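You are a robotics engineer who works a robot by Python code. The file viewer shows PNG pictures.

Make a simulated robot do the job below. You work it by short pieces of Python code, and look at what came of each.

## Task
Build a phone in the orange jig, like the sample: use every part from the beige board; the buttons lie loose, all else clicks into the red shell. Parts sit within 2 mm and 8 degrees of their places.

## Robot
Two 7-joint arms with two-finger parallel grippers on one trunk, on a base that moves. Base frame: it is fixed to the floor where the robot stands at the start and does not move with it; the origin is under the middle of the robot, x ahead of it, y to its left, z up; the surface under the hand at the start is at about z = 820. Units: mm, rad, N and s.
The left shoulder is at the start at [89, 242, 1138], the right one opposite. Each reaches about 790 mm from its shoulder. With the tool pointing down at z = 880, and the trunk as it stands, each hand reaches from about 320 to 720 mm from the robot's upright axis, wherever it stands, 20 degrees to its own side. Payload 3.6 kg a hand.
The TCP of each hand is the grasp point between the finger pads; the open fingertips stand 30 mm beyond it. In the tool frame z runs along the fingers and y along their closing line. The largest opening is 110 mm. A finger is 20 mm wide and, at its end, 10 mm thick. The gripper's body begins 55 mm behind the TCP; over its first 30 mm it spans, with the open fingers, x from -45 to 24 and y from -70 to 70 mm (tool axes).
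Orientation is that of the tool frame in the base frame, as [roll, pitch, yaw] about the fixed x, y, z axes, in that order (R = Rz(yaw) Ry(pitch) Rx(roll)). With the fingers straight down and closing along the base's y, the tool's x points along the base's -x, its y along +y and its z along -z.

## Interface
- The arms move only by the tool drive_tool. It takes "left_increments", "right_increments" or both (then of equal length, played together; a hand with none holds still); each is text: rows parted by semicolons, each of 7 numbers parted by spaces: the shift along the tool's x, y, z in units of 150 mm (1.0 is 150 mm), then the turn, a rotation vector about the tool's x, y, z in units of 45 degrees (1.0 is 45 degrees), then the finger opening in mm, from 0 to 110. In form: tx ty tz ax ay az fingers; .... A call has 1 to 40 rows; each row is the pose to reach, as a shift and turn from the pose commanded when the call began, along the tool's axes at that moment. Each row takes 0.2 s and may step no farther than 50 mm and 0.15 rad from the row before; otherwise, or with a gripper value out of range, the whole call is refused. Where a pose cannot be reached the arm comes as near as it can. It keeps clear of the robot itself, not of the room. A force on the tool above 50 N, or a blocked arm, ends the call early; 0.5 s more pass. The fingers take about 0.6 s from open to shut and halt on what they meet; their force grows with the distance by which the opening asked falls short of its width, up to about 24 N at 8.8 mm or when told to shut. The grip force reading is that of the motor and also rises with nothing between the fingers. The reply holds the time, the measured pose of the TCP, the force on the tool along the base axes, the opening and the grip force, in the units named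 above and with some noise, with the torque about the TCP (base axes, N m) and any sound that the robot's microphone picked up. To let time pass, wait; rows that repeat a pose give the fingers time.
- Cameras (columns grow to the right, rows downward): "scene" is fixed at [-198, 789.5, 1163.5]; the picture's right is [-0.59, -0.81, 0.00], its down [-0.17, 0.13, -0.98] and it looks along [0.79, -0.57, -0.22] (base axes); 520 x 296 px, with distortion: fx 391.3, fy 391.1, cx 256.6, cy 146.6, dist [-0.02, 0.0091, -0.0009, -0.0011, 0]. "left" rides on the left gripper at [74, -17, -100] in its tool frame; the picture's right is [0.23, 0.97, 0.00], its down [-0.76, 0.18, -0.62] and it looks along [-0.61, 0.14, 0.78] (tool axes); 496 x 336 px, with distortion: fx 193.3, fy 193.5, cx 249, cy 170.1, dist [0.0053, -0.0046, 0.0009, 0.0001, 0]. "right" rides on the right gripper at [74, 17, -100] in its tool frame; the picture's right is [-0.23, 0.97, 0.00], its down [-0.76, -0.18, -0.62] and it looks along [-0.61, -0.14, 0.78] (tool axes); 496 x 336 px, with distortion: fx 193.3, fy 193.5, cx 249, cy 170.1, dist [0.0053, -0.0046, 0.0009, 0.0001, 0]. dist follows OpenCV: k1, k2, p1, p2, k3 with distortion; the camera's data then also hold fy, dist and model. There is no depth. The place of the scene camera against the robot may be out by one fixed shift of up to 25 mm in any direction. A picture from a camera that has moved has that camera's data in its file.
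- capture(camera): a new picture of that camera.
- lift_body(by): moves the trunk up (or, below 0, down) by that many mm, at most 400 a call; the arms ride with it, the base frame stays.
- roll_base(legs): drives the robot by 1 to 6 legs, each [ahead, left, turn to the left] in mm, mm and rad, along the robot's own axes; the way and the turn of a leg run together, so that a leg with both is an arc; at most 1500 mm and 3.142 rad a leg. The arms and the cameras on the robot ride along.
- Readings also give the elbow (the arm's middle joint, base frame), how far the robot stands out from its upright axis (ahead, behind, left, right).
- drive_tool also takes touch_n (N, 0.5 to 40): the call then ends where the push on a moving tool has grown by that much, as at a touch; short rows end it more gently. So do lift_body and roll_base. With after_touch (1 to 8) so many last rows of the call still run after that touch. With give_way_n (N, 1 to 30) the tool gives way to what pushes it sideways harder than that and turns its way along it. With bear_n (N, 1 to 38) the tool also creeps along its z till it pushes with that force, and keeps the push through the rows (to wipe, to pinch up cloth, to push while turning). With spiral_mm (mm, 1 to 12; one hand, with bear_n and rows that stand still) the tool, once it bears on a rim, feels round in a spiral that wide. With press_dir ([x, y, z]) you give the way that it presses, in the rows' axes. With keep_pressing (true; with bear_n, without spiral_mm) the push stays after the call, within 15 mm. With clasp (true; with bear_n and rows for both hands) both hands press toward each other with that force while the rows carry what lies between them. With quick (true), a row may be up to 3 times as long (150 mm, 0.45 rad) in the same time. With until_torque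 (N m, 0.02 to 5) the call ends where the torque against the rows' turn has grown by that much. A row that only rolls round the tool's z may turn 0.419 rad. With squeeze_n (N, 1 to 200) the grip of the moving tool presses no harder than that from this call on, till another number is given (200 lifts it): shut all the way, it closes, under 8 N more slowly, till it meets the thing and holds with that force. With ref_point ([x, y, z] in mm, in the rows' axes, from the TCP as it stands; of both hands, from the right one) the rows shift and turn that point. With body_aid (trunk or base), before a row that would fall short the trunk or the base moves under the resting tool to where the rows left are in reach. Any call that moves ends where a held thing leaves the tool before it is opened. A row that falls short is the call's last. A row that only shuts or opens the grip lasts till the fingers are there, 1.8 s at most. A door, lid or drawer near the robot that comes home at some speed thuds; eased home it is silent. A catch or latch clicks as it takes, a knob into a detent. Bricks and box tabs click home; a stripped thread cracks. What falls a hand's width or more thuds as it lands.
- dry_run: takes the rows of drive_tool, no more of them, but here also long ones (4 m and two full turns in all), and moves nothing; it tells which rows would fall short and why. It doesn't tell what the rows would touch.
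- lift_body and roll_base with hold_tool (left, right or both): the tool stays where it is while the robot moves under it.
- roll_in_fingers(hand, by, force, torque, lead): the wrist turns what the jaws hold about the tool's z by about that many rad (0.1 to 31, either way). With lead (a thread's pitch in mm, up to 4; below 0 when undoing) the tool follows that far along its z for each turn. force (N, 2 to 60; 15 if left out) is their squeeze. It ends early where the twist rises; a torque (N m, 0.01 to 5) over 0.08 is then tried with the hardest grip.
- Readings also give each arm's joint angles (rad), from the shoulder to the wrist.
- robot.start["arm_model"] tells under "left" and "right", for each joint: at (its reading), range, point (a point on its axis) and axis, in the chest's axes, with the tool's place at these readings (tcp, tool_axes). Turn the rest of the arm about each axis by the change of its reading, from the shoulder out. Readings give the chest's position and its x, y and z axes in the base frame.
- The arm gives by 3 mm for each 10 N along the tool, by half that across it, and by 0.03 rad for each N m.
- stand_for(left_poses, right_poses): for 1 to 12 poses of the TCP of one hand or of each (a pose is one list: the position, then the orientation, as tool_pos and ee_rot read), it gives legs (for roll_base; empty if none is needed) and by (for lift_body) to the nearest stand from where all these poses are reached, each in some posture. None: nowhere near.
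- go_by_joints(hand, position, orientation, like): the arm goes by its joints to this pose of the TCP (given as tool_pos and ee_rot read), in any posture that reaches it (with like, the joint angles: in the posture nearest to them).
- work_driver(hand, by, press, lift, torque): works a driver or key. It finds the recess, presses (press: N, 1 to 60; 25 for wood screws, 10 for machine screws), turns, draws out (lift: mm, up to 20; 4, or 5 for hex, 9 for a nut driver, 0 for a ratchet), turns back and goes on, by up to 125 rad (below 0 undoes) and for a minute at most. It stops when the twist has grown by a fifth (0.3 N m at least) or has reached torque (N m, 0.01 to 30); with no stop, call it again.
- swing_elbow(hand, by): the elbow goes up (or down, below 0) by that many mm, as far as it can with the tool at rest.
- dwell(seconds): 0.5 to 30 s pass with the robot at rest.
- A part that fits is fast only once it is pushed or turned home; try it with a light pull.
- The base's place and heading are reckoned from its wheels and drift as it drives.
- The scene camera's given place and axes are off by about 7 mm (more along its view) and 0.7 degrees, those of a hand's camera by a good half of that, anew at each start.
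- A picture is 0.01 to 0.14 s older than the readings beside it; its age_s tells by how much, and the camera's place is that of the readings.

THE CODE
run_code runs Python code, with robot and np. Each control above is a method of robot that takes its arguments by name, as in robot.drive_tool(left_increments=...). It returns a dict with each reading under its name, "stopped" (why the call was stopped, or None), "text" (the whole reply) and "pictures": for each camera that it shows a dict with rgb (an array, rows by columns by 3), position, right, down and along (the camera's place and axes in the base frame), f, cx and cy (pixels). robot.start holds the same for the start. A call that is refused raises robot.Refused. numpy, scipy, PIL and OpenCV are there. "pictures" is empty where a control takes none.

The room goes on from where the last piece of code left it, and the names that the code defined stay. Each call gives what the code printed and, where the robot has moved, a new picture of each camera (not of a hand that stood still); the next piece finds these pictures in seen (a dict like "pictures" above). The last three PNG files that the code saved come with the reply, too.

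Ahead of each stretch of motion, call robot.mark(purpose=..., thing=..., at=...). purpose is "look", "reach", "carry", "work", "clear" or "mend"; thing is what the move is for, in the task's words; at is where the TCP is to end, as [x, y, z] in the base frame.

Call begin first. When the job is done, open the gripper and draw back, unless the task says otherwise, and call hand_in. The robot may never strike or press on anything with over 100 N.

Request:
begin()

```text
The code runs in /workdir/runs/start0.
time_s: 0.0
left_tool_pos: [333.1, 342.5, 1135.1]
left_ee_rot: [3.141, 0.007, -3.138]
left_force: [0.0, -0.8, 0.1]
left_moment: [0.02, 0.01, -0.03]
left_opening: 110.1
left_grasp_force: 0.0
left_joint angles: [0.384, 2.25, 0.166, 2.21, 2.861, -1.744, 1.124]
left_elbow: [76.9, 483.3, 1340.0]
right_tool_pos: [476.2, 12.1, 1145.6]
right_ee_rot: [-3.141, -0.001, 3.14]
right_force: [-0.8, 0.6, 0.0]
right_moment: [0.0, -0.01, 0.0]
right_opening: 110.1
right_grasp_force: 0.1
right_joint angles: [2.327, 0.117, -1.702, 1.363, -1.674, 1.998, -2.576]
right_elbow: [353.6, -247.9, 1300.0]
trunk travel left (down, up): [-254.0, 509.0]
robot x, y, heading: [0.8, -0.6, 0.001]
stands out: [533.0, 282.0, 561.0, 313.0]
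chest position: [69.6, -1.0, 1140.4]
chest axes: [[0.9814, 0.0, -0.1918], [0.0, 1.0, -0.0002], [0.1918, 0.0002, 0.9814]]
at 0 s; pictures: scene, right, left
```

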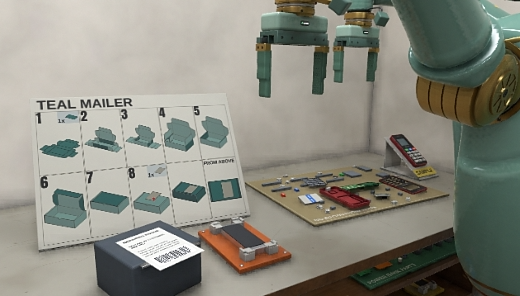

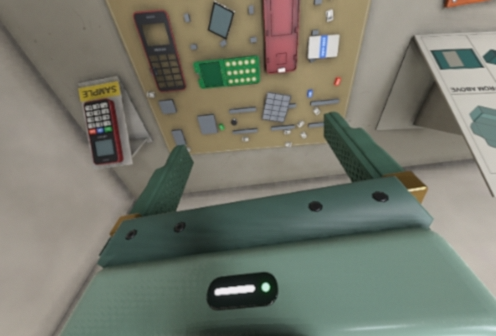

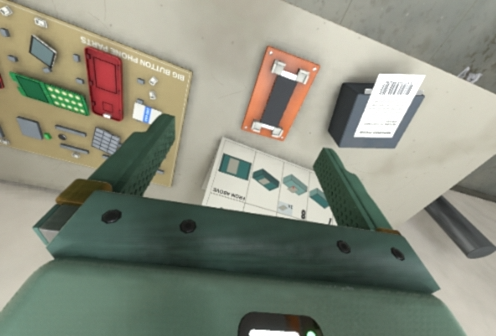

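```python
import cv2, os
from PIL import Image
print(robot.start.keys())
for k,v in robot.start['pictures'].items():
    print(k,{a:(b if a!='rgb' else b.shape) for a,b in v.items()})
def up(rgb,name,box=None,s=3):
    im=Image.fromarray(rgb.astype(np.uint8))
    if box: im=im.crop(box)
    im=im.resize((int(im.width*s),int(im.height*s)),Image.LANCZOS)
    im.save(name)
P=robot.start['pictures']
up(P['scene']['rgb'],'a.png',(180,110,480,296),5)
up(P['right']['rgb'],'b.png',(60,0,400,190),4.5)
up(P['left']['rgb'],'c.png',(0,0,340,200),4.5)
print(robot.start['arm_model'])
print([m for m in dir(robot) if not m.startswith('_')])
```

```text
dict_keys(['stopped', 'text', 'time_s', 'left_tool_pos', 'left_ee_rot', 'left_force', 'left_moment', 'left_opening', 'left_grasp_force', 'left_joint angles', 'left_elbow', 'right_tool_pos', 'right_ee_rot', 'right_force', 'right_moment', 'right_opening', 'right_grasp_force', 'right_joint angles', 'right_elbow', 'trunk travel left (down, up)', 'robot x, y, heading', 'stands out', 'chest position', 'chest axes', 'pictures', 'arm_model'])
scene {'position': array([-198. ,  789.5, 1163.5]), 'right': array([-0.587 , -0.8096,  0.    ]), 'down': array([-0.175 ,  0.1269, -0.9764]), 'along': array([ 0.7904, -0.5732, -0.2161]), 'f': 391.3, 'cx': 256.6, 'cy': 146.6, 'fy': 391.1, 'dist': array([-0.02  ,  0.0091, -0.0009, -0.0011,  0.    ]), 'model': 'radial', 'age_s': 0.04, 'rgb': (296, 520, 3)}
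right {'position': array([ 402.5,   29.5, 1244.7]), 'right': array([ 2.270e-01,  9.739e-01, -5.000e-04]), 'down': array([ 0.7617, -0.1772,  0.6231]), 'along': array([ 0.6069, -0.1418, -0.7821]), 'f': 193.3, 'cx': 249.0, 'cy': 170.1, 'fy': 193.5, 'dist': array([ 0.0053, -0.0046,  0.0009,  0.0001,  0.    ]), 'model': 'radial', 'age_s': 0.048, 'rgb': (336, 496, 3)}
left {'position': array([ 259.7,  324.1, 1235.2]), 'right': array([-0.2307,  0.973 ,  0.    ]), 'down': array([0.7566, 0.1794, 0.6287]), 'along': array([ 0.6117,  0.145 , -0.7777]), 'f': 193.3, 'cx': 249.0, 'cy': 170.1, 'fy': 193.5, 'dist': array([ 0.0053, -0.0046,  0.0009,  0.0001,  0.    ]), 'model': 'radial', 'age_s': 0.022, 'rgb': (336, 496, 3)}
{'left': {'at': [0.38432, 2.2499, 0.16493, 2.20941, 2.8599, -1.74411, 1.12434], 'range': [[-1.15192, 2.96706], [-0.40143, 2.56563], [-2.56563, 2.56563], [0.03491, 2.51327], [-2.86234, 2.86234], [-2.86234, 2.86234], [-3.00197, 3.00197]], 'point': [[19.4, 173.5, 0.2], [19.4, 241.5, 0.2], [-2.7, 314.3, 54.7], [-28.9, 481.3, 196.1], [57.7, 447.3, 222.4], [221.4, 340.2, 231.3], [232.3, 340.3, 177.4]], 'axis': [[0.0, -1.0, -0.0002], [0.9269, 0.0, 0.3754], [0.2358, -0.778, -0.5823], [0.4403, 0.6197, -0.6497], [-0.8361, 0.5467, -0.0453], [-0.8632, -0.3776, 0.3352], [-0.1984, -0.0012, 0.9801]], 'slides': [False, False, False, False, False, False, False], 'tcp': [259.1, 340.5, 45.1], 'tool_axes': [[-0.9801, -0.004, -0.1984], [-0.0041, 1.0, 0.0003], [0.1984, 0.0012, -0.9801]]}, 'right': {'at': [2.326, 0.11624, -1.70135, 1.36397, -1.6736, 1.99893, -2.57541], 'range': [[-1.15192, 2.96706], [-0.40143, 2.56563], [-2.56563, 2.56563], [0.03491, 2.51327], [-2.86234, 2.86234], [-2.86234, 2.86234], [-3.00197, 3.00197]], 'point': [[19.4, -173.9, 0.2], [19.4, -241.9, 0.1], [87.1, -252.8, 63.9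], [250.0, -249.4, 212.2], [298.9, -172.0, 243.2], [361.1, 12.1, 267.6], [371.6, 12.1, 213.6]], 'axis': [[0.0, -1.0, -0.0002], [0.6858, 0.0001, -0.7278], [0.7229, -0.1161, 0.6811], [-0.669, 0.1292, 0.732], [0.3178, 0.9399, 0.1245], [-0.3603, 0.7308, -0.5798], [0.1916, 0.0002, -0.9815]], 'slides': [False, False, False, False, False, False, False], 'tcp': [397.5, 12.1, 81.1], 'tool_axes': [[-0.9815, -0.0003, -0.1916], [-0.0003, 1.0, 0.0002], [0.1916, 0.0002, -0.9815]]}}
['Refused', 'start']
at 0 s; pictures: a.png, b.png, c.png
```

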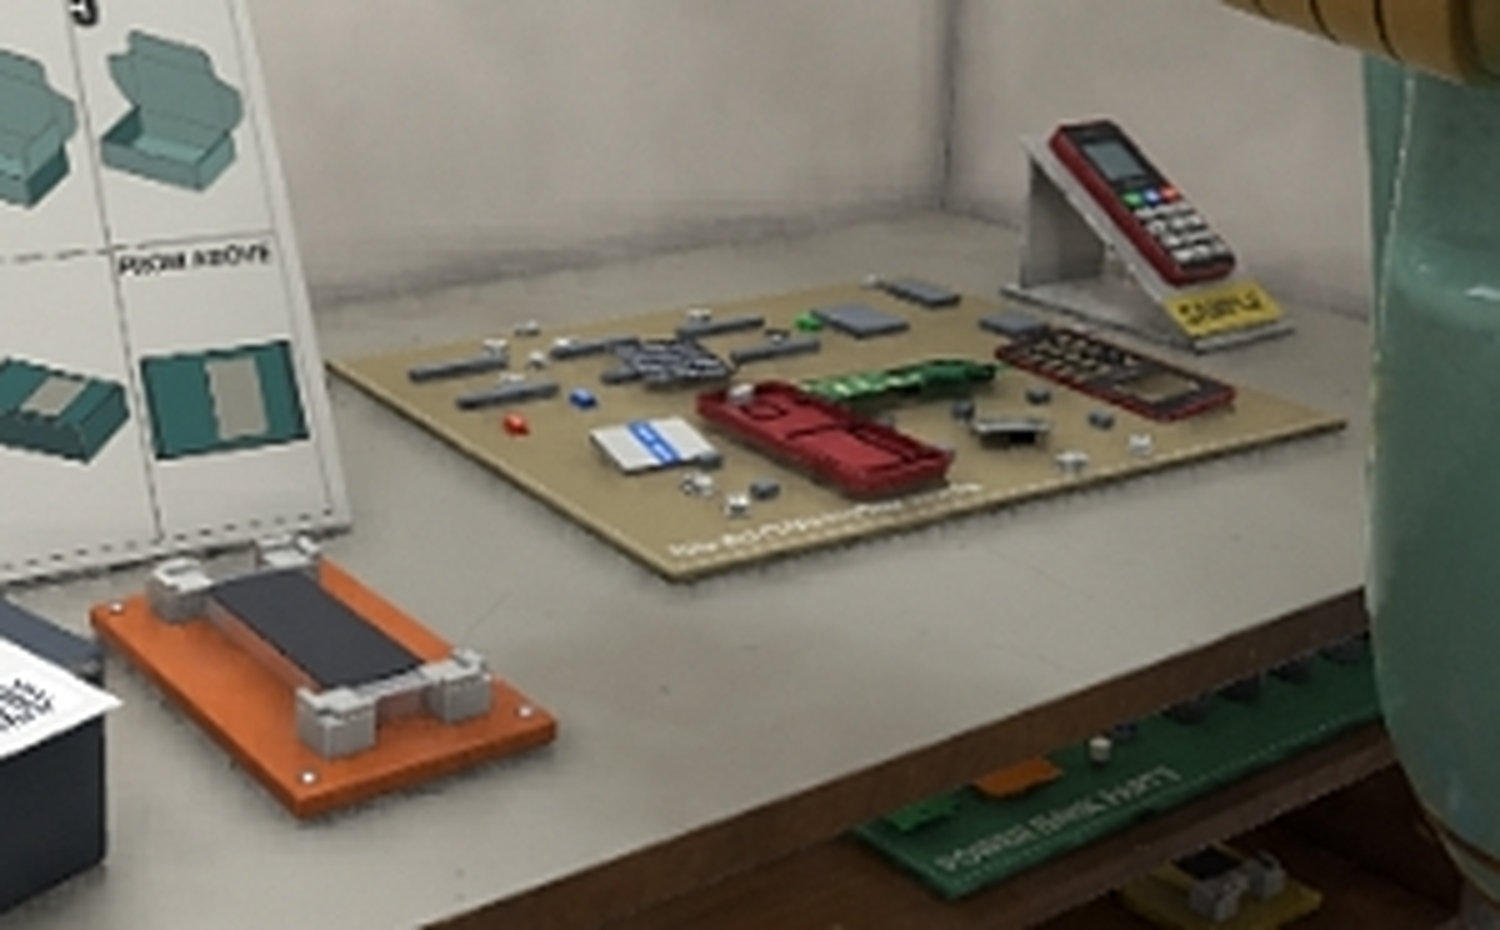

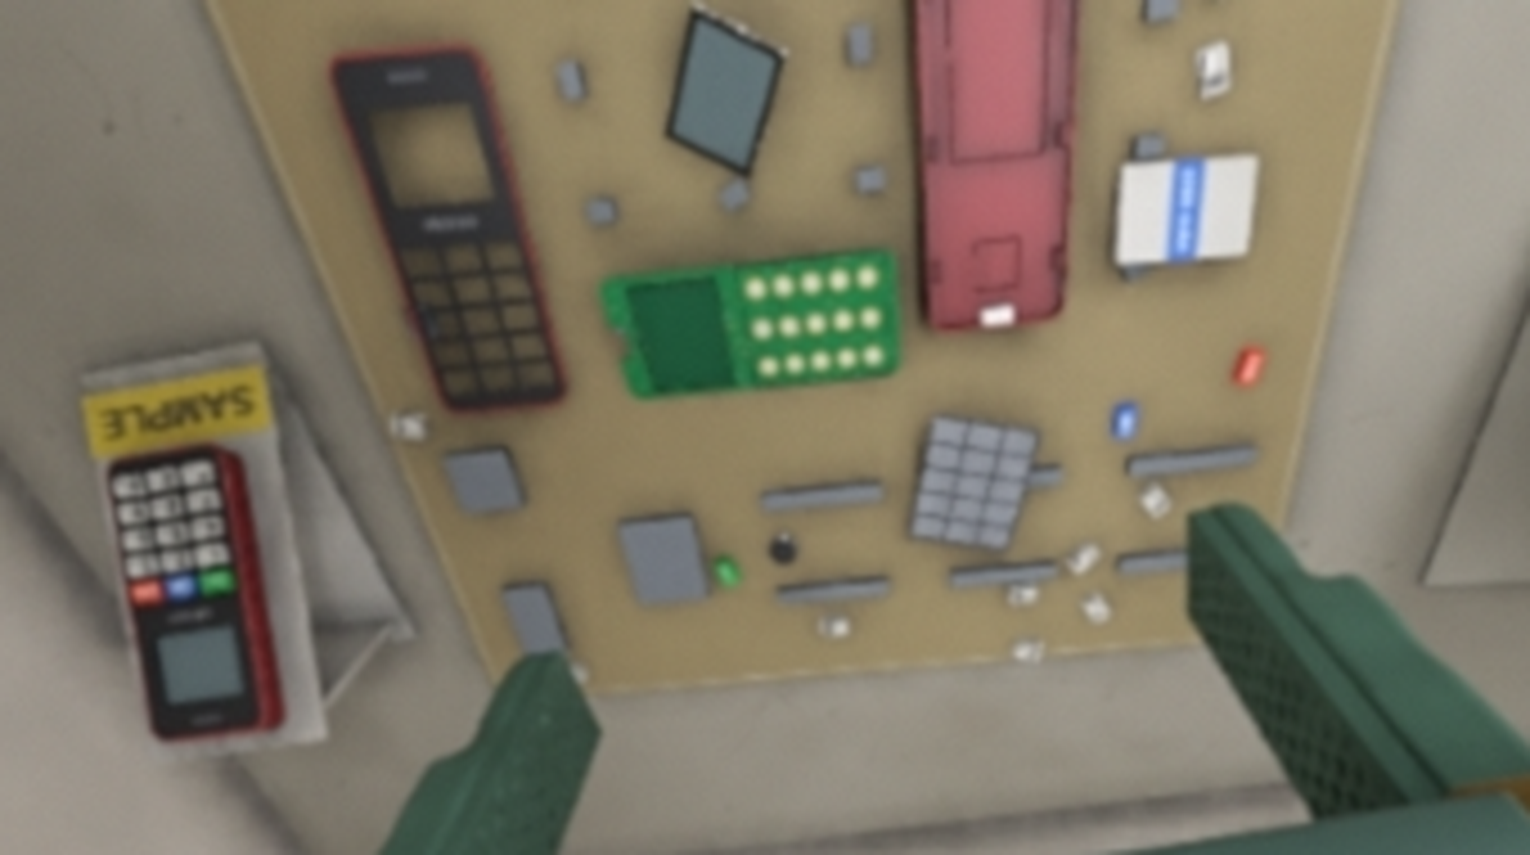

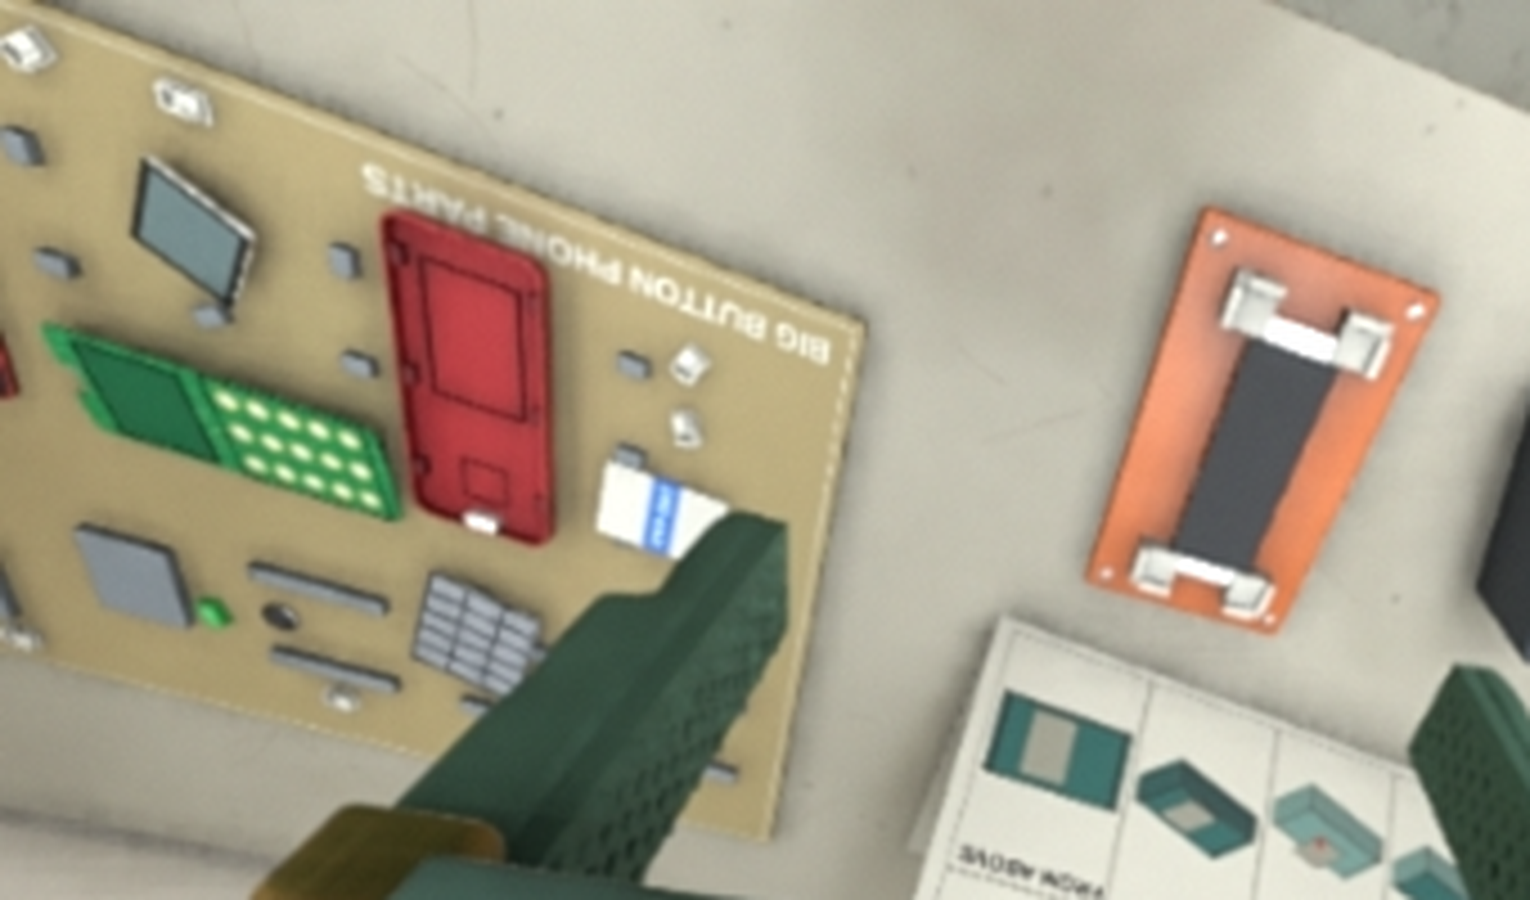

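```python
import time
from scipy.spatial.transform import Rotation as Rot
def cap(cam,n=6):
    acc=None; pos=[]; ax=[]
    for i in range(n):
        r=robot.capture(camera=cam); p=r['pictures'][cam]
        acc=p['rgb'].astype(np.float32) if acc is None else acc+p['rgb']
        pos.append(p['position']); ax.append([p['right'],p['down'],p['along']])
    q=dict(p); q['rgb']=acc/n; q['position']=np.mean(pos,0); a=np.mean(ax,0)
    u,_,vt=np.linalg.svd(a); a=u@vt
    q['right'],q['down'],q['along']=a
    q['pstd']=np.std(pos,0); q['r']={k:v for k,v in r.items() if k!='pictures'}; q['cam']=cam
    return q
def K(p): return np.array([[p['f'],0,p['cx']],[0,p['fy'],p['cy']],[0,0,1.]])
def RC(p): return np.array([p['right'],p['down'],p['along']])
def proj(p,X):
    X=np.asarray(X,float); sh=X.shape[:-1]; X=X.reshape(-1,3)
    c=(X-p['position'])@RC(p).T
    x=c[:,0]/c[:,2]; y=c[:,1]/c[:,2]; r2=x*x+y*y
    k1,k2,p1,p2,k3=p['dist']; r2c=np.minimum(r2,3.5)
    d=1+k1*r2c+k2*r2c**2
    xd=x*d+2*p1*x*y+p2*(r2+2*x*x); yd=y*d+p1*(r2+2*y*y)+2*p2*x*y
    uv=np.stack([p['f']*xd+p['cx'],p['fy']*yd+p['cy']],-1)
    uv[c[:,2]<=1]=-1000
    return uv.reshape(sh+(2,))
def ray(p,uv):
    uv=np.asarray(uv,float).reshape(-1,1,2)
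    n=cv2.undistortPoints(uv,K(p),np.asarray(p['dist'],float)).reshape(-1,2)
    d=np.c_[n,np.ones(len(n))]@RC(p)
    return d/np.linalg.norm(d,axis=1,keepdims=True)
def onz(p,uv,z):
    d=ray(p,uv); t=(z-p['position'][2])/d[:,2]
    return np.squeeze(p['position']+d*t[:,None])
def tri(obs):
    A=np.zeros((3,3)); b=np.zeros(3)
    for p,uv in obs:
        d=ray(p,uv)[0]; M=np.eye(3)-np.outer(d,d); A+=M; b+=M@p['position']
    X=np.linalg.solve(A,b)
    return X,[np.round(proj(p,X)-uv,2) for p,uv in obs]
def ortho(p,z,x0,x1,y0,y1,s=3,grid=20,name=None):
    # up = +x, left = +y
    xs=x1-(np.arange(int((x1-x0)*s))+.5)/s; ys=y1-(np.arange(int((y1-y0)*s))+.5)/s
    XX,YY=np.meshgrid(xs,ys,indexing='ij')
    uv=proj(p,np.stack([XX,YY,np.full_like(XX,z)],-1)).astype(np.float32)
    im=cv2.remap(p['rgb'].astype(np.float32),uv[...,0],uv[...,1],cv2.INTER_CUBIC)
    im=np.ascontiguousarray(np.clip(im,0,255).astype(np.uint8))
    if grid:
        for x in range(int(np.ceil(x0/grid)*grid),int(x1)+1,grid):
            r=int((x1-x)*s); cv2.line(im,(0,r),(10,r),(0,0,255),1); cv2.putText(im,str(x),(12,r+4),0,0.4,(0,0,255),1)
            for y in range(int(np.ceil(y0/grid)*grid),int(y1)+1,grid):
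                c=int((y1-y)*s); cv2.drawMarker(im,(c,r),(0,255,255),cv2.MARKER_CROSS,4,1)
        for y in range(int(np.ceil(y0/grid)*grid),int(y1)+1,grid):
            c=int((y1-y)*s); cv2.line(im,(c,0),(c,10),(0,0,255),1); cv2.putText(im,str(y),(c-12,22),0,0.4,(0,0,255),1)
    if name: Image.fromarray(im).save(name)
    return im
S0=cap('scene',12); R0=cap('right',12); L0=cap('left',12)
print(R0['pstd'],R0['r']['text'])
ortho(R0,828,330,800,-330,200,2.6,name='a.png')
ortho(L0,828,300,800,-200,480,2.2,name='b.png')
up(np.clip(S0['rgb'],0,255),'c.png',(240,120,460,230),7)
```

```text
[0.00000000e+00 0.00000000e+00 2.27373675e-13] taken
at 0 s; pictures: a.png, b.png, c.png
```

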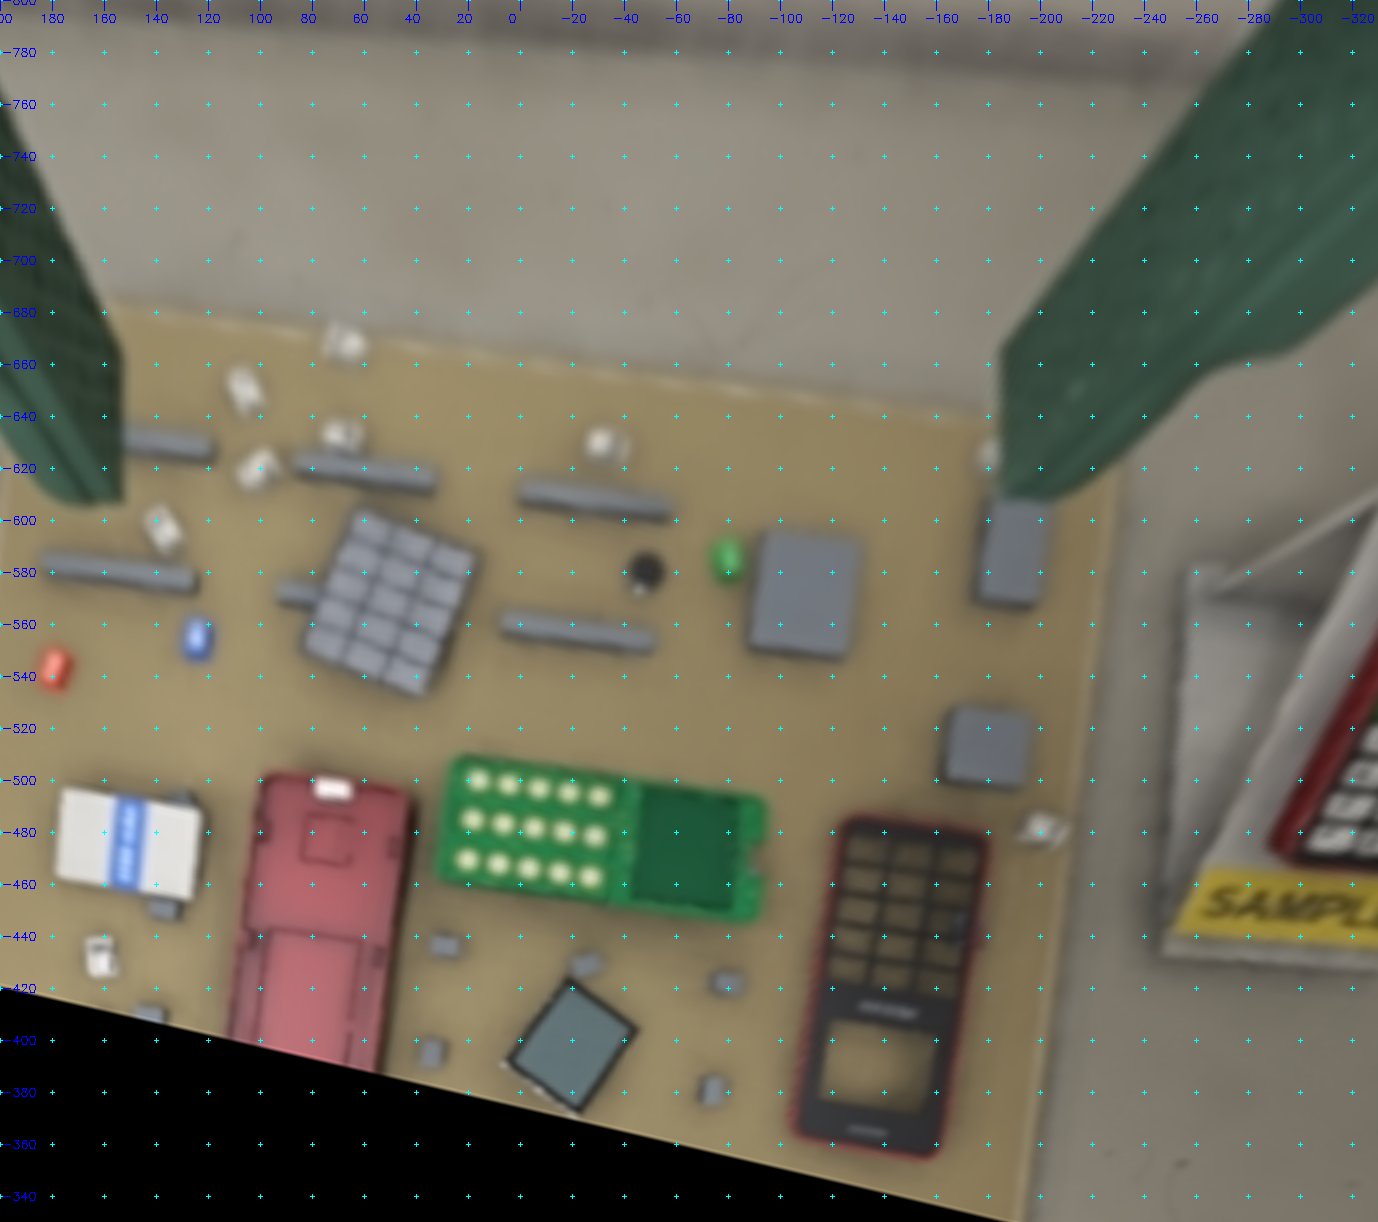

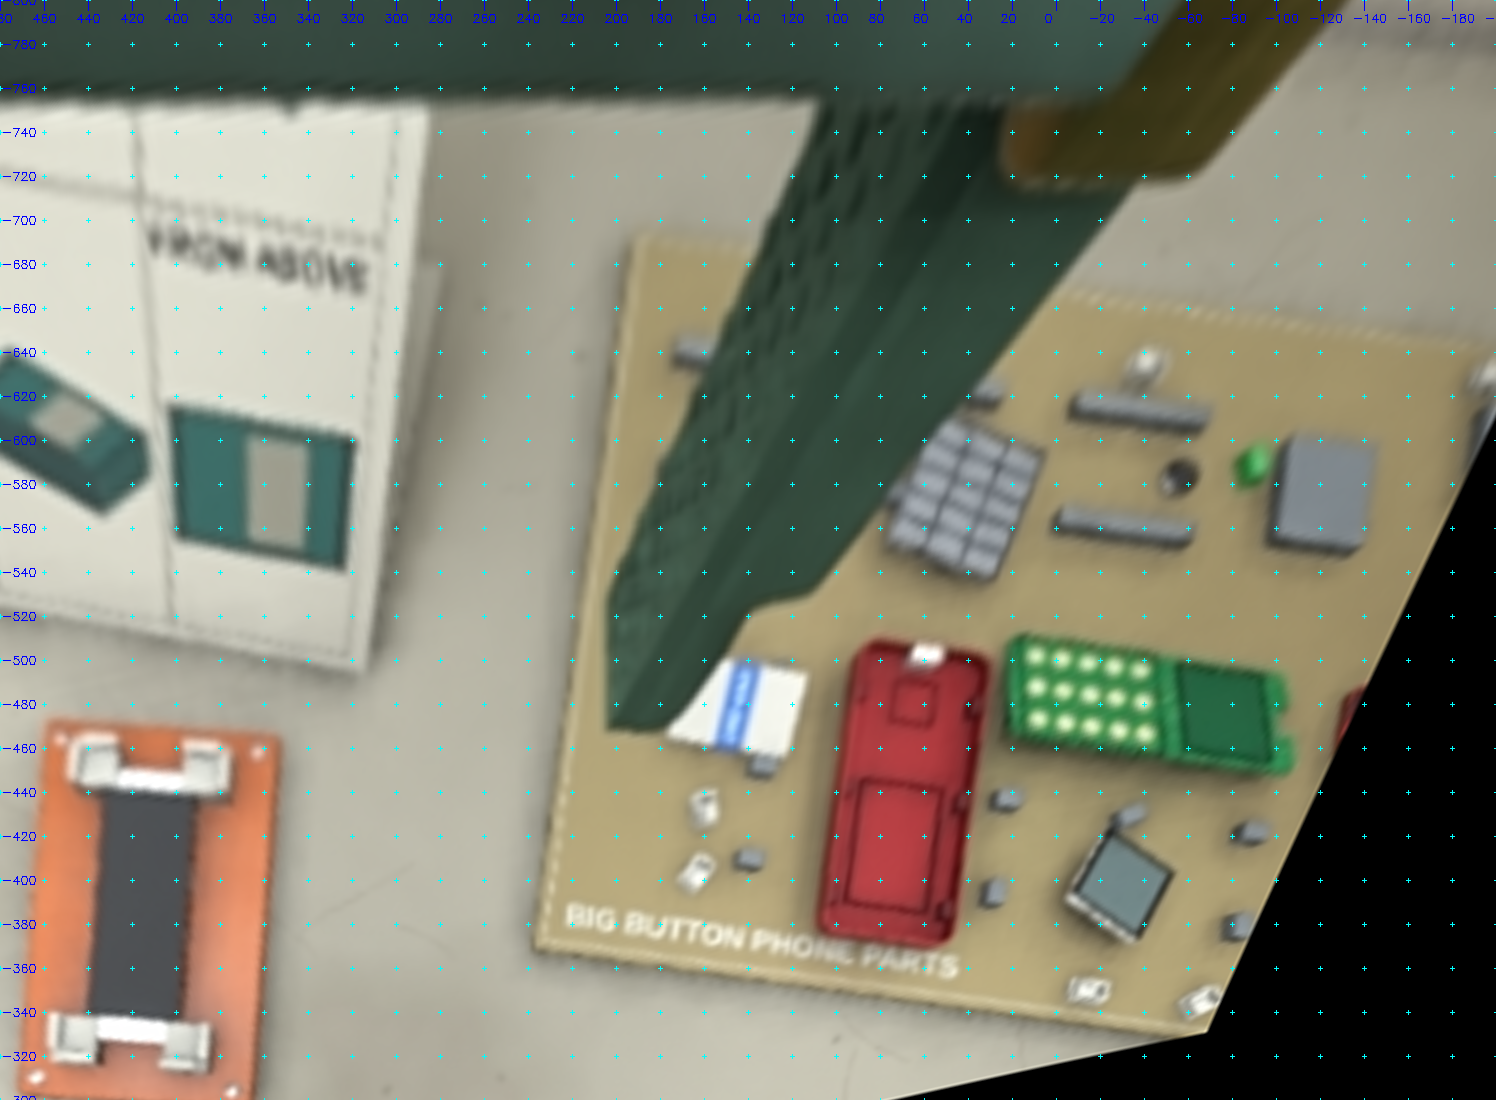

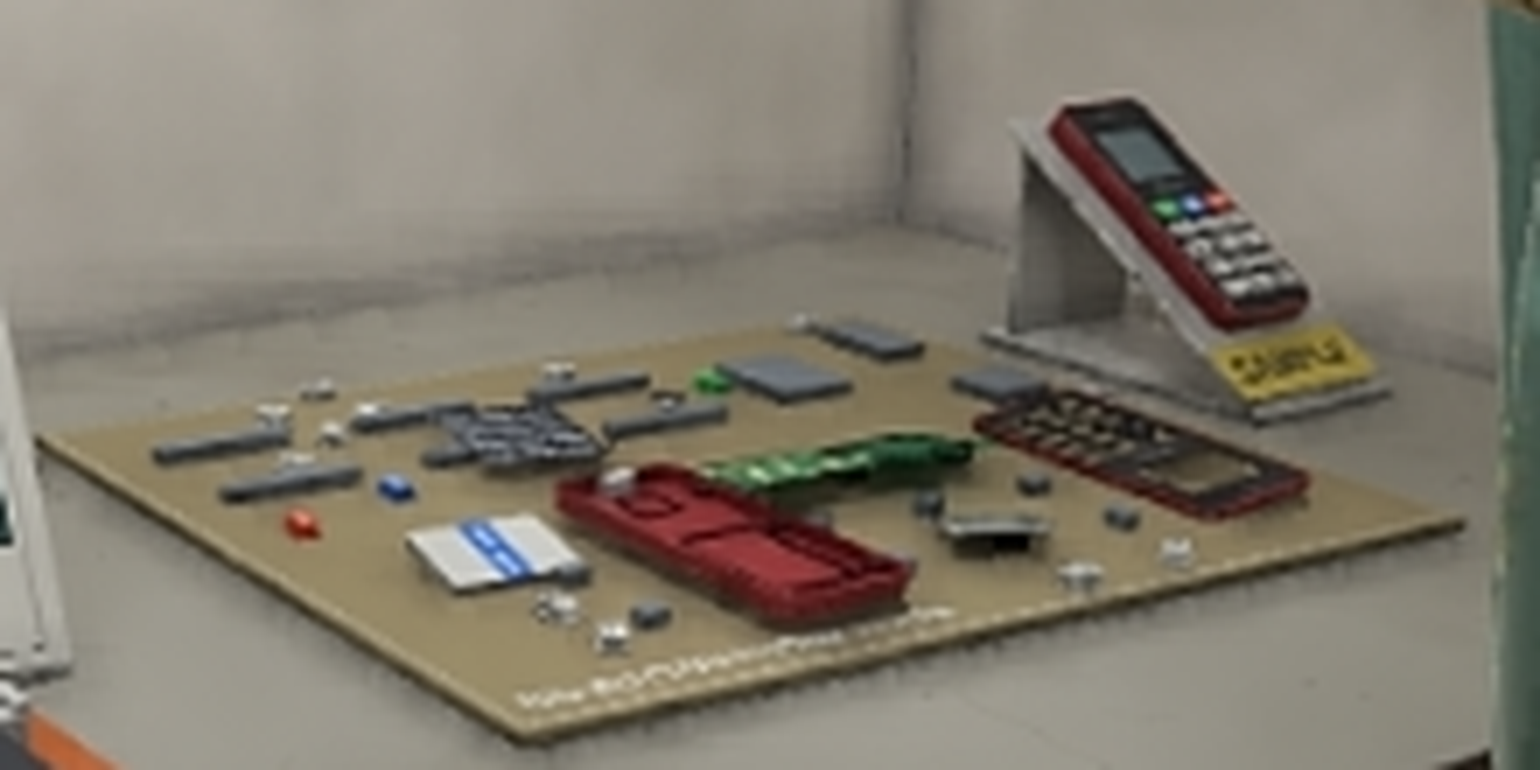

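```python
print('wall corner',onz(S0,[369,152],820))
for uv in [(268,295),(452,229),(250,172),(330,158),(450,170)]: print(uv,onz(S0,uv,820))
print('table edge L',onz(L0,[(283,0),(400,50),(495,90)],820))
print('R wall',onz(R0,[(60,100),(120,185),(0,30),(200,190),(340,176)],820))
# triangulate a few
def o2uv(p,z,x,y): return proj(p,[x,y,z])
pairs={'coin':((581,-48),(583,-55)),'green':((585,-80),(589,-89)),'white_usb':((497,72),(502,58)),'pcb_dot':((500,16),(502,9)),'pcb_dot2':((463,-27),(466,-40)),'disp':((404,-45),(404,-53)),'bat':((488,122),(494,113)),'blk':((436,29),(437,22)),'mat':((588,15),(594,5))}
for k,(a,b) in pairs.items(): print(k,tri([(R0,o2uv(R0,828,*a)),(L0,o2uv(L0,828,*b))]))
poses=[[625,-180,860,np.pi,0,np.pi],[667,68,860,np.pi,0,np.pi],[390,415,880,np.pi,0,np.pi],[345,-65,860,np.pi,0,np.pi],[481,-200,860,np.pi,0,np.pi],[330,415,880,np.pi,0,np.pi],[625,-180,940,np.pi,0,np.pi]]
print(robot.stand_for(left_poses=poses))
print(robot.stand_for(right_poses=poses))
ortho(S0,820,150,900,-500,800,1.1,grid=50,name='a.png')
up(np.clip(S0['rgb'],0,255),'b.png',None,3)
up(np.clip(R0['rgb'],0,255),'c.png',None,3)
```

```text
wall corner [ 727.51746232 -413.56210519  820.        ]
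(268, 295) [214.72243297 469.0114549  820.        ]
(452, 229) [173.48285662  16.11289874 820.        ]
(250, 172) [771.42833616 112.13902623 820.        ]
(330, 158) [ 749.78150181 -223.53309191  820.        ]
(450, 170) [ 411.22130171 -419.33729932  820.        ]
table edge L [[230.14675084 373.46862829 820.        ]
 [245.86113522 606.10296106 820.        ]
 [259.71507956 849.07217251 820.        ]]
R wall [[ 447.96087758 -404.5340642   820.        ]
 [ 699.76976191 -435.87854734  820.        ]
 [ 316.973261   -409.84923553  820.        ]
 [ 773.73988215 -211.12981232  820.        ]
 [ 812.26831193  202.38604138  820.        ]]
coin (array([576.55312408, -46.55926008, 836.96573739]), [array([-0.17, -0.22]), array([0.15, 0.26])])
green (array([579.62694375, -76.95530618, 839.84353736]), [array([-0.05, -0.07]), array([0.05, 0.08])])
white_usb (array([492.23113764,  69.82909506, 845.77564846]), [array([-0.24, -0.38]), array([0.19, 0.38])])
pcb_dot (array([497.352713  ,  16.02362195, 836.85113262]), [array([-0.19, -0.28]), array([0.18, 0.29])])
pcb_dot2 (array([459.41750368, -25.48045179, 843.65266338]), [array([-0.52, -0.7 ]), array([0.56, 0.76])])
disp (array([402.4390047 , -44.20264929, 836.60089412]), [array([-0.73, -0.96]), array([0.88, 1.04])])
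bat (array([485.95791297, 119.46748826, 840.83557588]), [array([0.19, 0.31]), array([-0.13, -0.3 ])])
blk (array([434.37446384,  28.5534368 , 836.29394434]), [array([-0.37, -0.57]), array([0.38, 0.58])])
mat (array([582.32959547,  15.64162915, 841.65241911]), [array([0.11, 0.15]), array([-0.08, -0.17])])
{'stopped': None, 'text': 'legs: [[0.0, 0.0, -1.047]]\nby: 100.0', 'legs': [[0.0, 0.0, -1.047]], 'by': 100.0, 'pictures': {}}
{'stopped': None, 'text': 'legs: [[0.0, 150.0, 0.0], [0.0, 0.0, 1.047]]\nby: 100.0', 'legs': [[0.0, 150.0, 0.0], [0.0, 0.0, 1.047]], 'by': 100.0, 'pictures': {}}
at 0 s; pictures: scene, a.png, b.png, c.png
```

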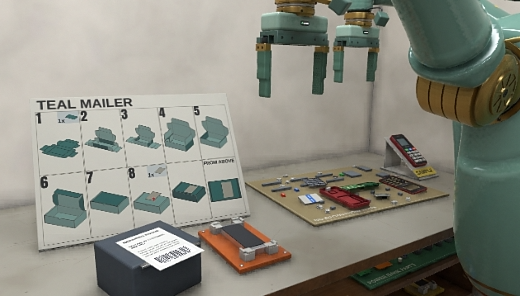

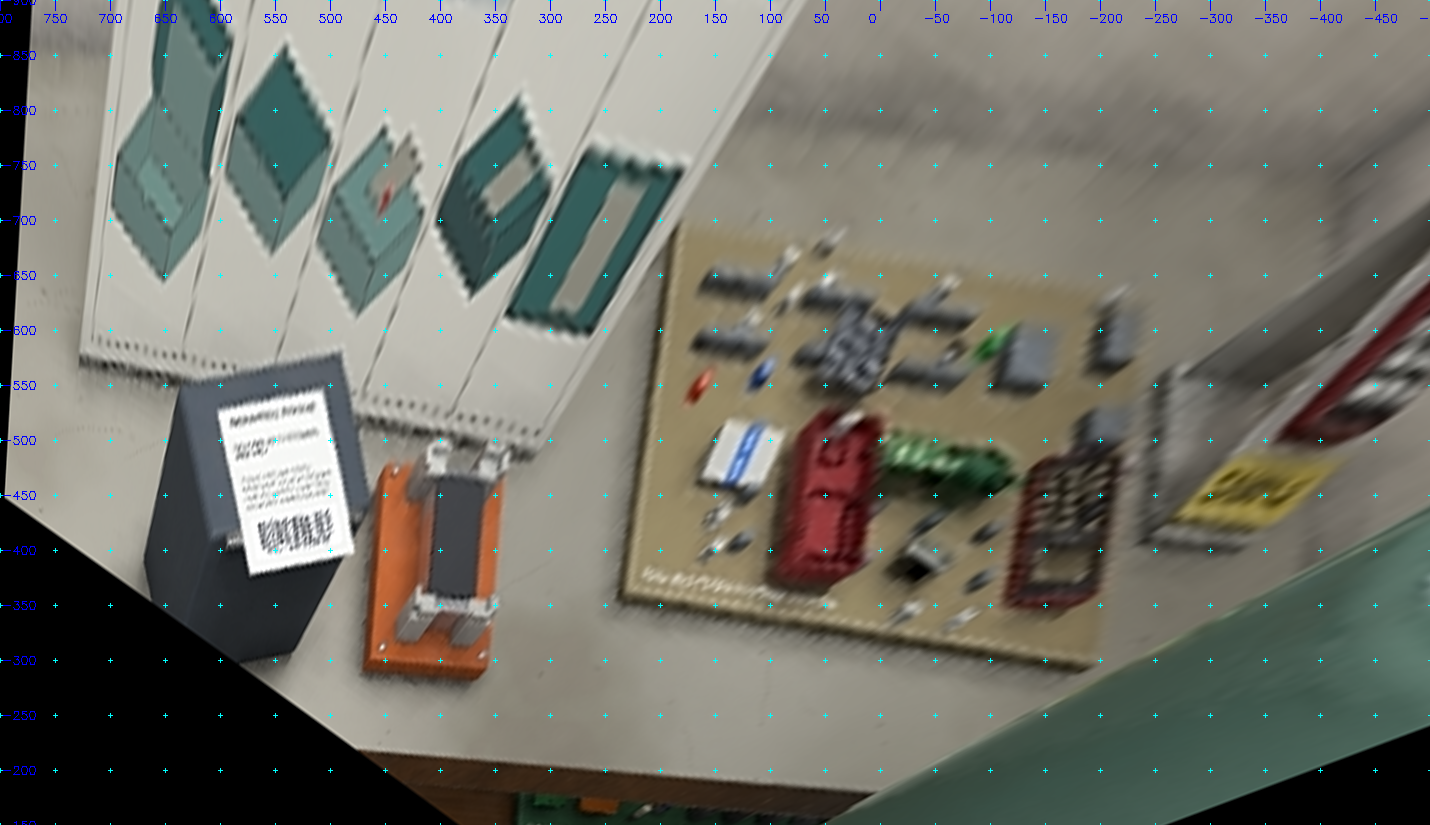

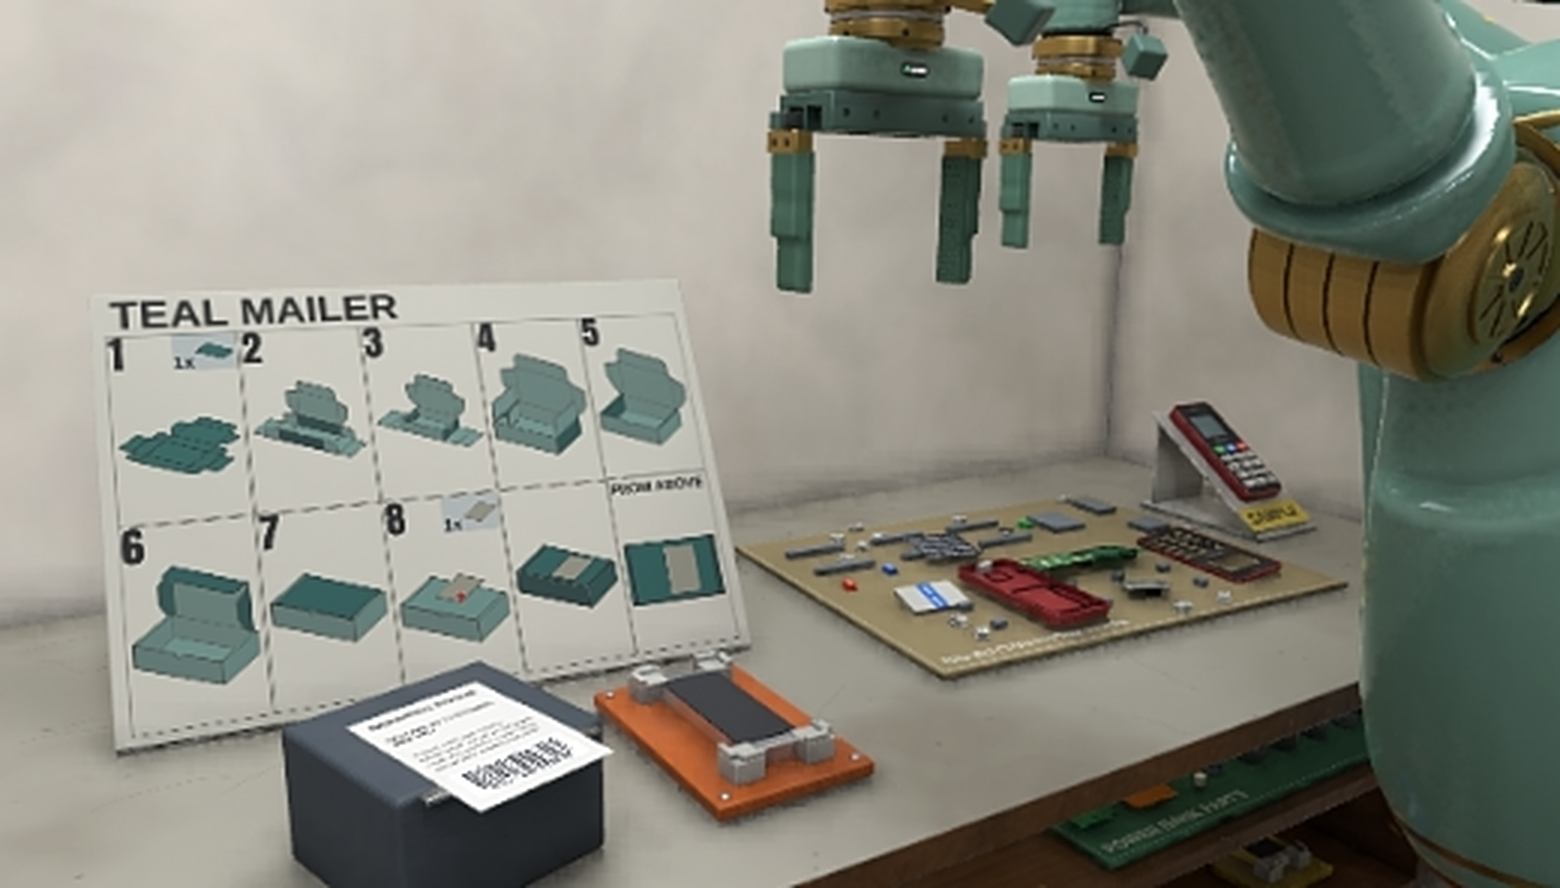

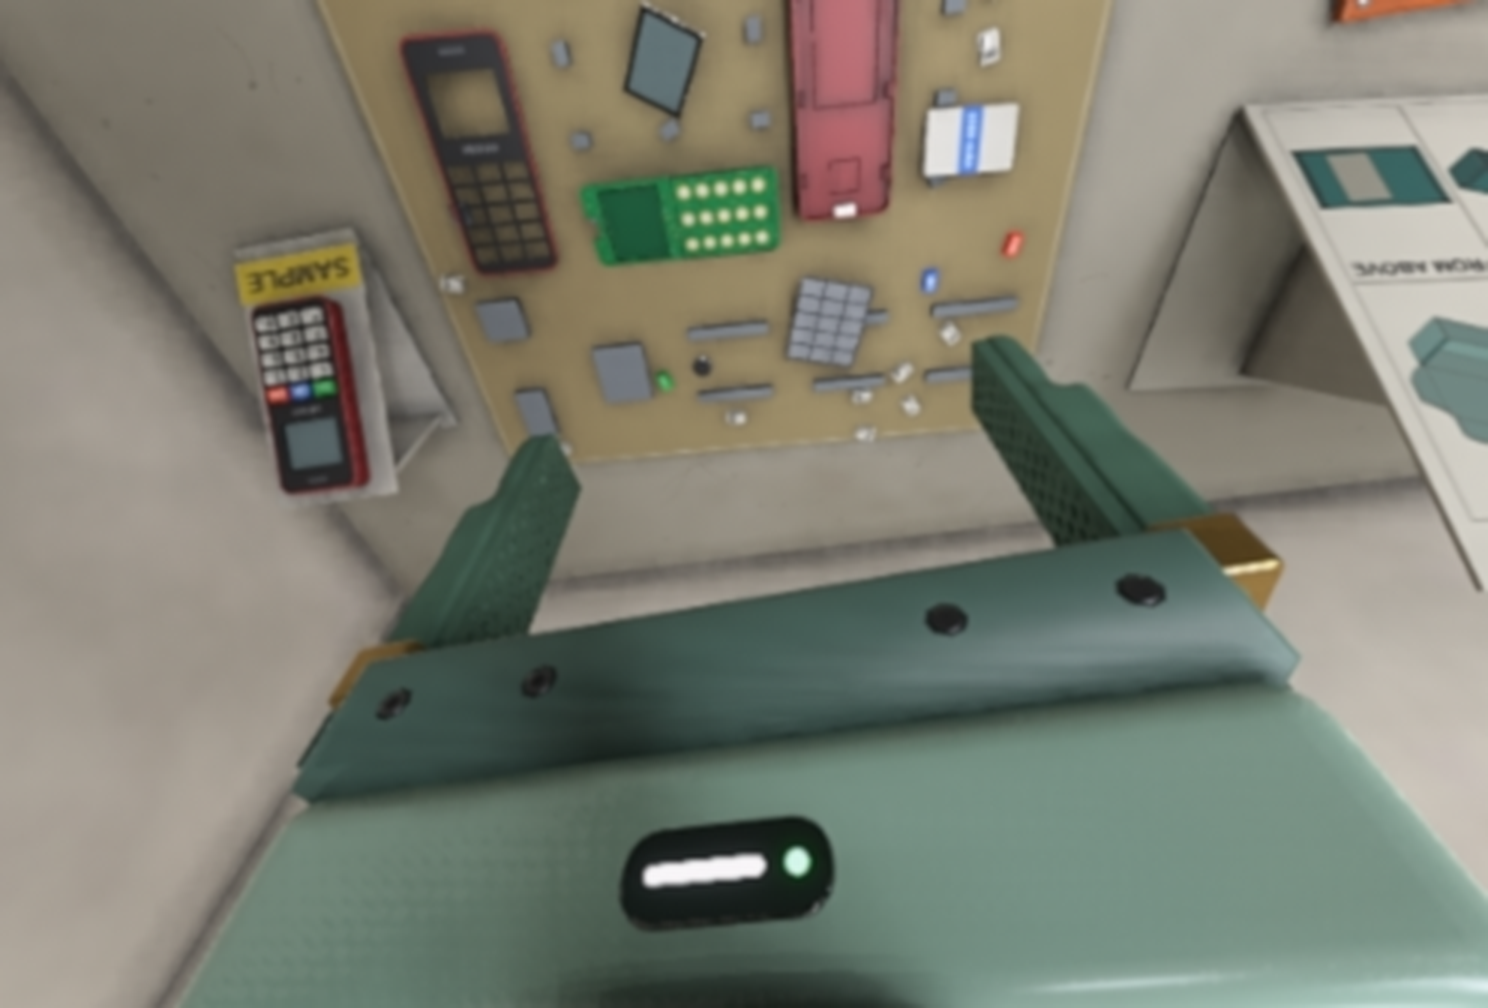

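```python
AM=robot.start['arm_model']
def fk_chest(hand,q):
    m=AM[hand]; R=np.eye(3); t=np.zeros(3); pts=[]; axs=[]
    for i in range(7):
        a=np.array(m['axis'][i]); a=a/np.linalg.norm(a); p=np.array(m['point'][i])
        pts.append(R@p+t); axs.append(R@a)
        Ri=Rot.from_rotvec(a*(q[i]-m['at'][i])).as_matrix()
        t=R@(p-Ri@p)+t; R=R@Ri
    T=np.array(m['tool_axes']).T
    return R@np.array(m['tcp'])+t, R@T, np.array(pts), np.array(axs)
def fk(hand,q,cp,ca):
    p,R,pts,axs=fk_chest(hand,q); C=np.array(ca).T
    return C@p+cp, C@R, pts@C.T+cp, axs@C.T
s=robot.start
for h in ['left','right']:
    p,R,pts,_=fk(h,s[h+'_joint angles'],np.array(s['chest position']),s['chest axes']); print(p,s[h+'_tool_pos'],pts.round(0).tolist())
def Rdown(yaw): return Rot.from_euler('xyz',[np.pi,0,yaw]).as_matrix()
from scipy.optimize import least_squares
def ik(hand,p,R,cp,ca,q0,w=3.):
    rg=np.array(AM[hand]['range']); lo=rg[:,0].copy(); hi=rg[:,1].copy(); lo[6]=-9; hi[6]=9
    def f(q):
        a,b,_,_=fk(hand,q,cp,ca)
        return np.r_[a-p,300*Rot.from_matrix(b@R.T).as_rotvec(),w*(q-q0)[:6]]
    r=least_squares(f,np.clip(q0,lo+1e-3,hi-1e-3),bounds=(lo,hi))
    return r.x,np.linalg.norm(r.fun[:6])
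def chest_at(x,y,th,dz=0):
    Rz=Rot.from_euler('z',th).as_matrix()
    return Rz@np.array([69.6,0,1140.4+dz])+[x,y,0], (Rz@np.array(s['chest axes']).T).T
tg={'farR':(622,-178,860),'far':(663,68,860),'jigN':(335,420,890),'jigF':(455,412,890),'jigHi':(400,415,960),'near':(345,-65,860),'R':(480,-198,860),'nl':(403,163,860)}
q0=np.array([1.2,0.8,-0.8,1.4,-1.0,1.5,-2.5])
for st in [(20,280,0),(10,280,.26),(0,260,.4)]:
    cp,ca=chest_at(*st); print(st)
    for k,p in tg.items():
        q,e=ik('right',np.array(p),Rdown(np.pi),cp,ca,q0); print('  ',k,q.round(2),round(e,1),fk('right',q,cp,ca)[2][3].round(0))
up(np.clip(L0['rgb'],0,255),'a.png',None,3)
print(onz(L0,[(430,203),(495,145),(400,222)],820),onz(L0,[(430,203),(490,250)],0))
```

```text
[ 332.35432586  339.09280832 1134.92582616] [333.1, 342.5, 1135.1] [[89.0, 173.0, 1137.0], [89.0, 241.0, 1137.0], [77.0, 313.0, 1195.0], [79.0, 480.0, 1338.0], [169.0, 446.0, 1348.0], [331.0, 339.0, 1325.0], [331.0, 339.0, 1270.0]]
[ 475.94052315   10.77173035 1144.21691592] [476.2, 12.1, 1145.6] [[89.0, -175.0, 1137.0], [89.0, -243.0, 1137.0], [167.0, -254.0, 1187.0], [355.0, -251.0, 1301.0], [410.0, -173.0, 1322.0], [476.0, 11.0, 1334.0], [476.0, 11.0, 1279.0]]
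(20, 280, 0)
   farR [ 1.6   0.83 -1.59  0.92 -2.08  1.67 -3.56] 0.1 [ 337. -173. 1100.]
   far [ 1.68  0.39 -1.73  0.94 -2.02  1.64 -3.09] 0.1 [ 407.  -54. 1106.]
   jigN [ 1.83 -0.26 -1.79  1.66 -2.    1.58 -1.69] 0.1 [ 402.  147. 1149.]
   jigF [ 1.8  -0.22 -1.8   1.3  -1.96  1.61 -2.12] 0.1 [ 407.  133. 1140.]
   jigHi [ 1.96 -0.2  -1.71  1.51 -1.88  1.69 -1.97] 0.1 [ 404.  129. 1191.]
   near [ 0.96  1.5  -1.11  2.4  -2.36  1.66 -2.73] 0.1 [ 151. -271. 1111.]
   R [ 1.22  1.33 -1.2   1.66 -2.23  1.72 -3.35] 0.1 [ 200. -258. 1094.]
   nl [ 1.62  0.63 -1.72  2.17 -2.34  1.74 -2.11] 0.1 [ 375. -122. 1093.]
(10, 280, 0.26)
   farR [ 1.32  1.29 -1.26  1.17 -2.16  1.7  -3.53] 0.1 [ 336. -185. 1096.]
   far [ 1.58  0.88 -1.55  1.3  -2.17  1.7  -2.97] 0.1 [ 425.  -90. 1096.]
   jigN [ 1.8   0.04 -1.78  1.9  -2.09  1.63 -1.51] 0.1 [ 456.  164. 1141.]
   jigF [ 1.78  0.16 -1.77  1.61 -2.06  1.65 -1.93] 0.1 [ 466.  128. 1135.]
   jigHi [ 1.92  0.14 -1.69  1.78 -1.97  1.73 -1.79] 0.0 [ 461.  134. 1184.]
   near [ 0.9   1.98 -1.32  2.5  -2.17  1.15 -2.55] 0.1 [ 179. -233. 1216.]
   R [ 0.86  1.79 -1.12  1.76 -1.84  1.3  -3.25] 0.1 [ 223. -235. 1177.]
   nl [ 1.41  1.01 -1.54  2.39 -2.48  1.85 -2.09] 0.1 [ 395. -125. 1072.]
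(0, 260, 0.4)
   farR [ 1.05  1.49 -1.08  1.26 -2.03  1.61 -3.46] 0.0 [ 340. -194. 1114.]
   far [ 1.47  1.07 -1.43  1.41 -2.22  1.73 -2.94] 0.1 [ 432. -102. 1091.]
   jigN [ 1.78  0.17 -1.77  1.94 -2.12  1.65 -1.46] 0.1 [ 473.  172. 1136.]
   jigF [ 1.76  0.31 -1.75  1.68 -2.1   1.67 -1.87] 0.1 [ 484.  129. 1131.]
   jigHi [ 1.91  0.28 -1.69  1.84 -2.    1.76 -1.74] 0.1 [ 479.  138. 1178.]
   near [ 0.94  2.13 -1.49  2.51 -2.14  1.01 -2.5 ] 6.7 [ 200. -223. 1241.]
   R [ 0.87  1.96 -1.31  1.82 -1.67  1.1  -3.21] 0.1 [ 243. -224. 1215.]
   nl [ 1.29  1.15 -1.42  2.45 -2.5   1.86 -2.04] 0.1 [ 410. -126. 1070.]
[[583.66625695 995.00542516 820.        ]
 [364.61273801 982.36221461 820.        ]
 [691.37524371 971.8819974  820.        ]] [[1223.48400912 2320.01132263    0.        ]
 [1774.76549602 3748.87685863    0.        ]]
at 0 s; pictures: a.png
```

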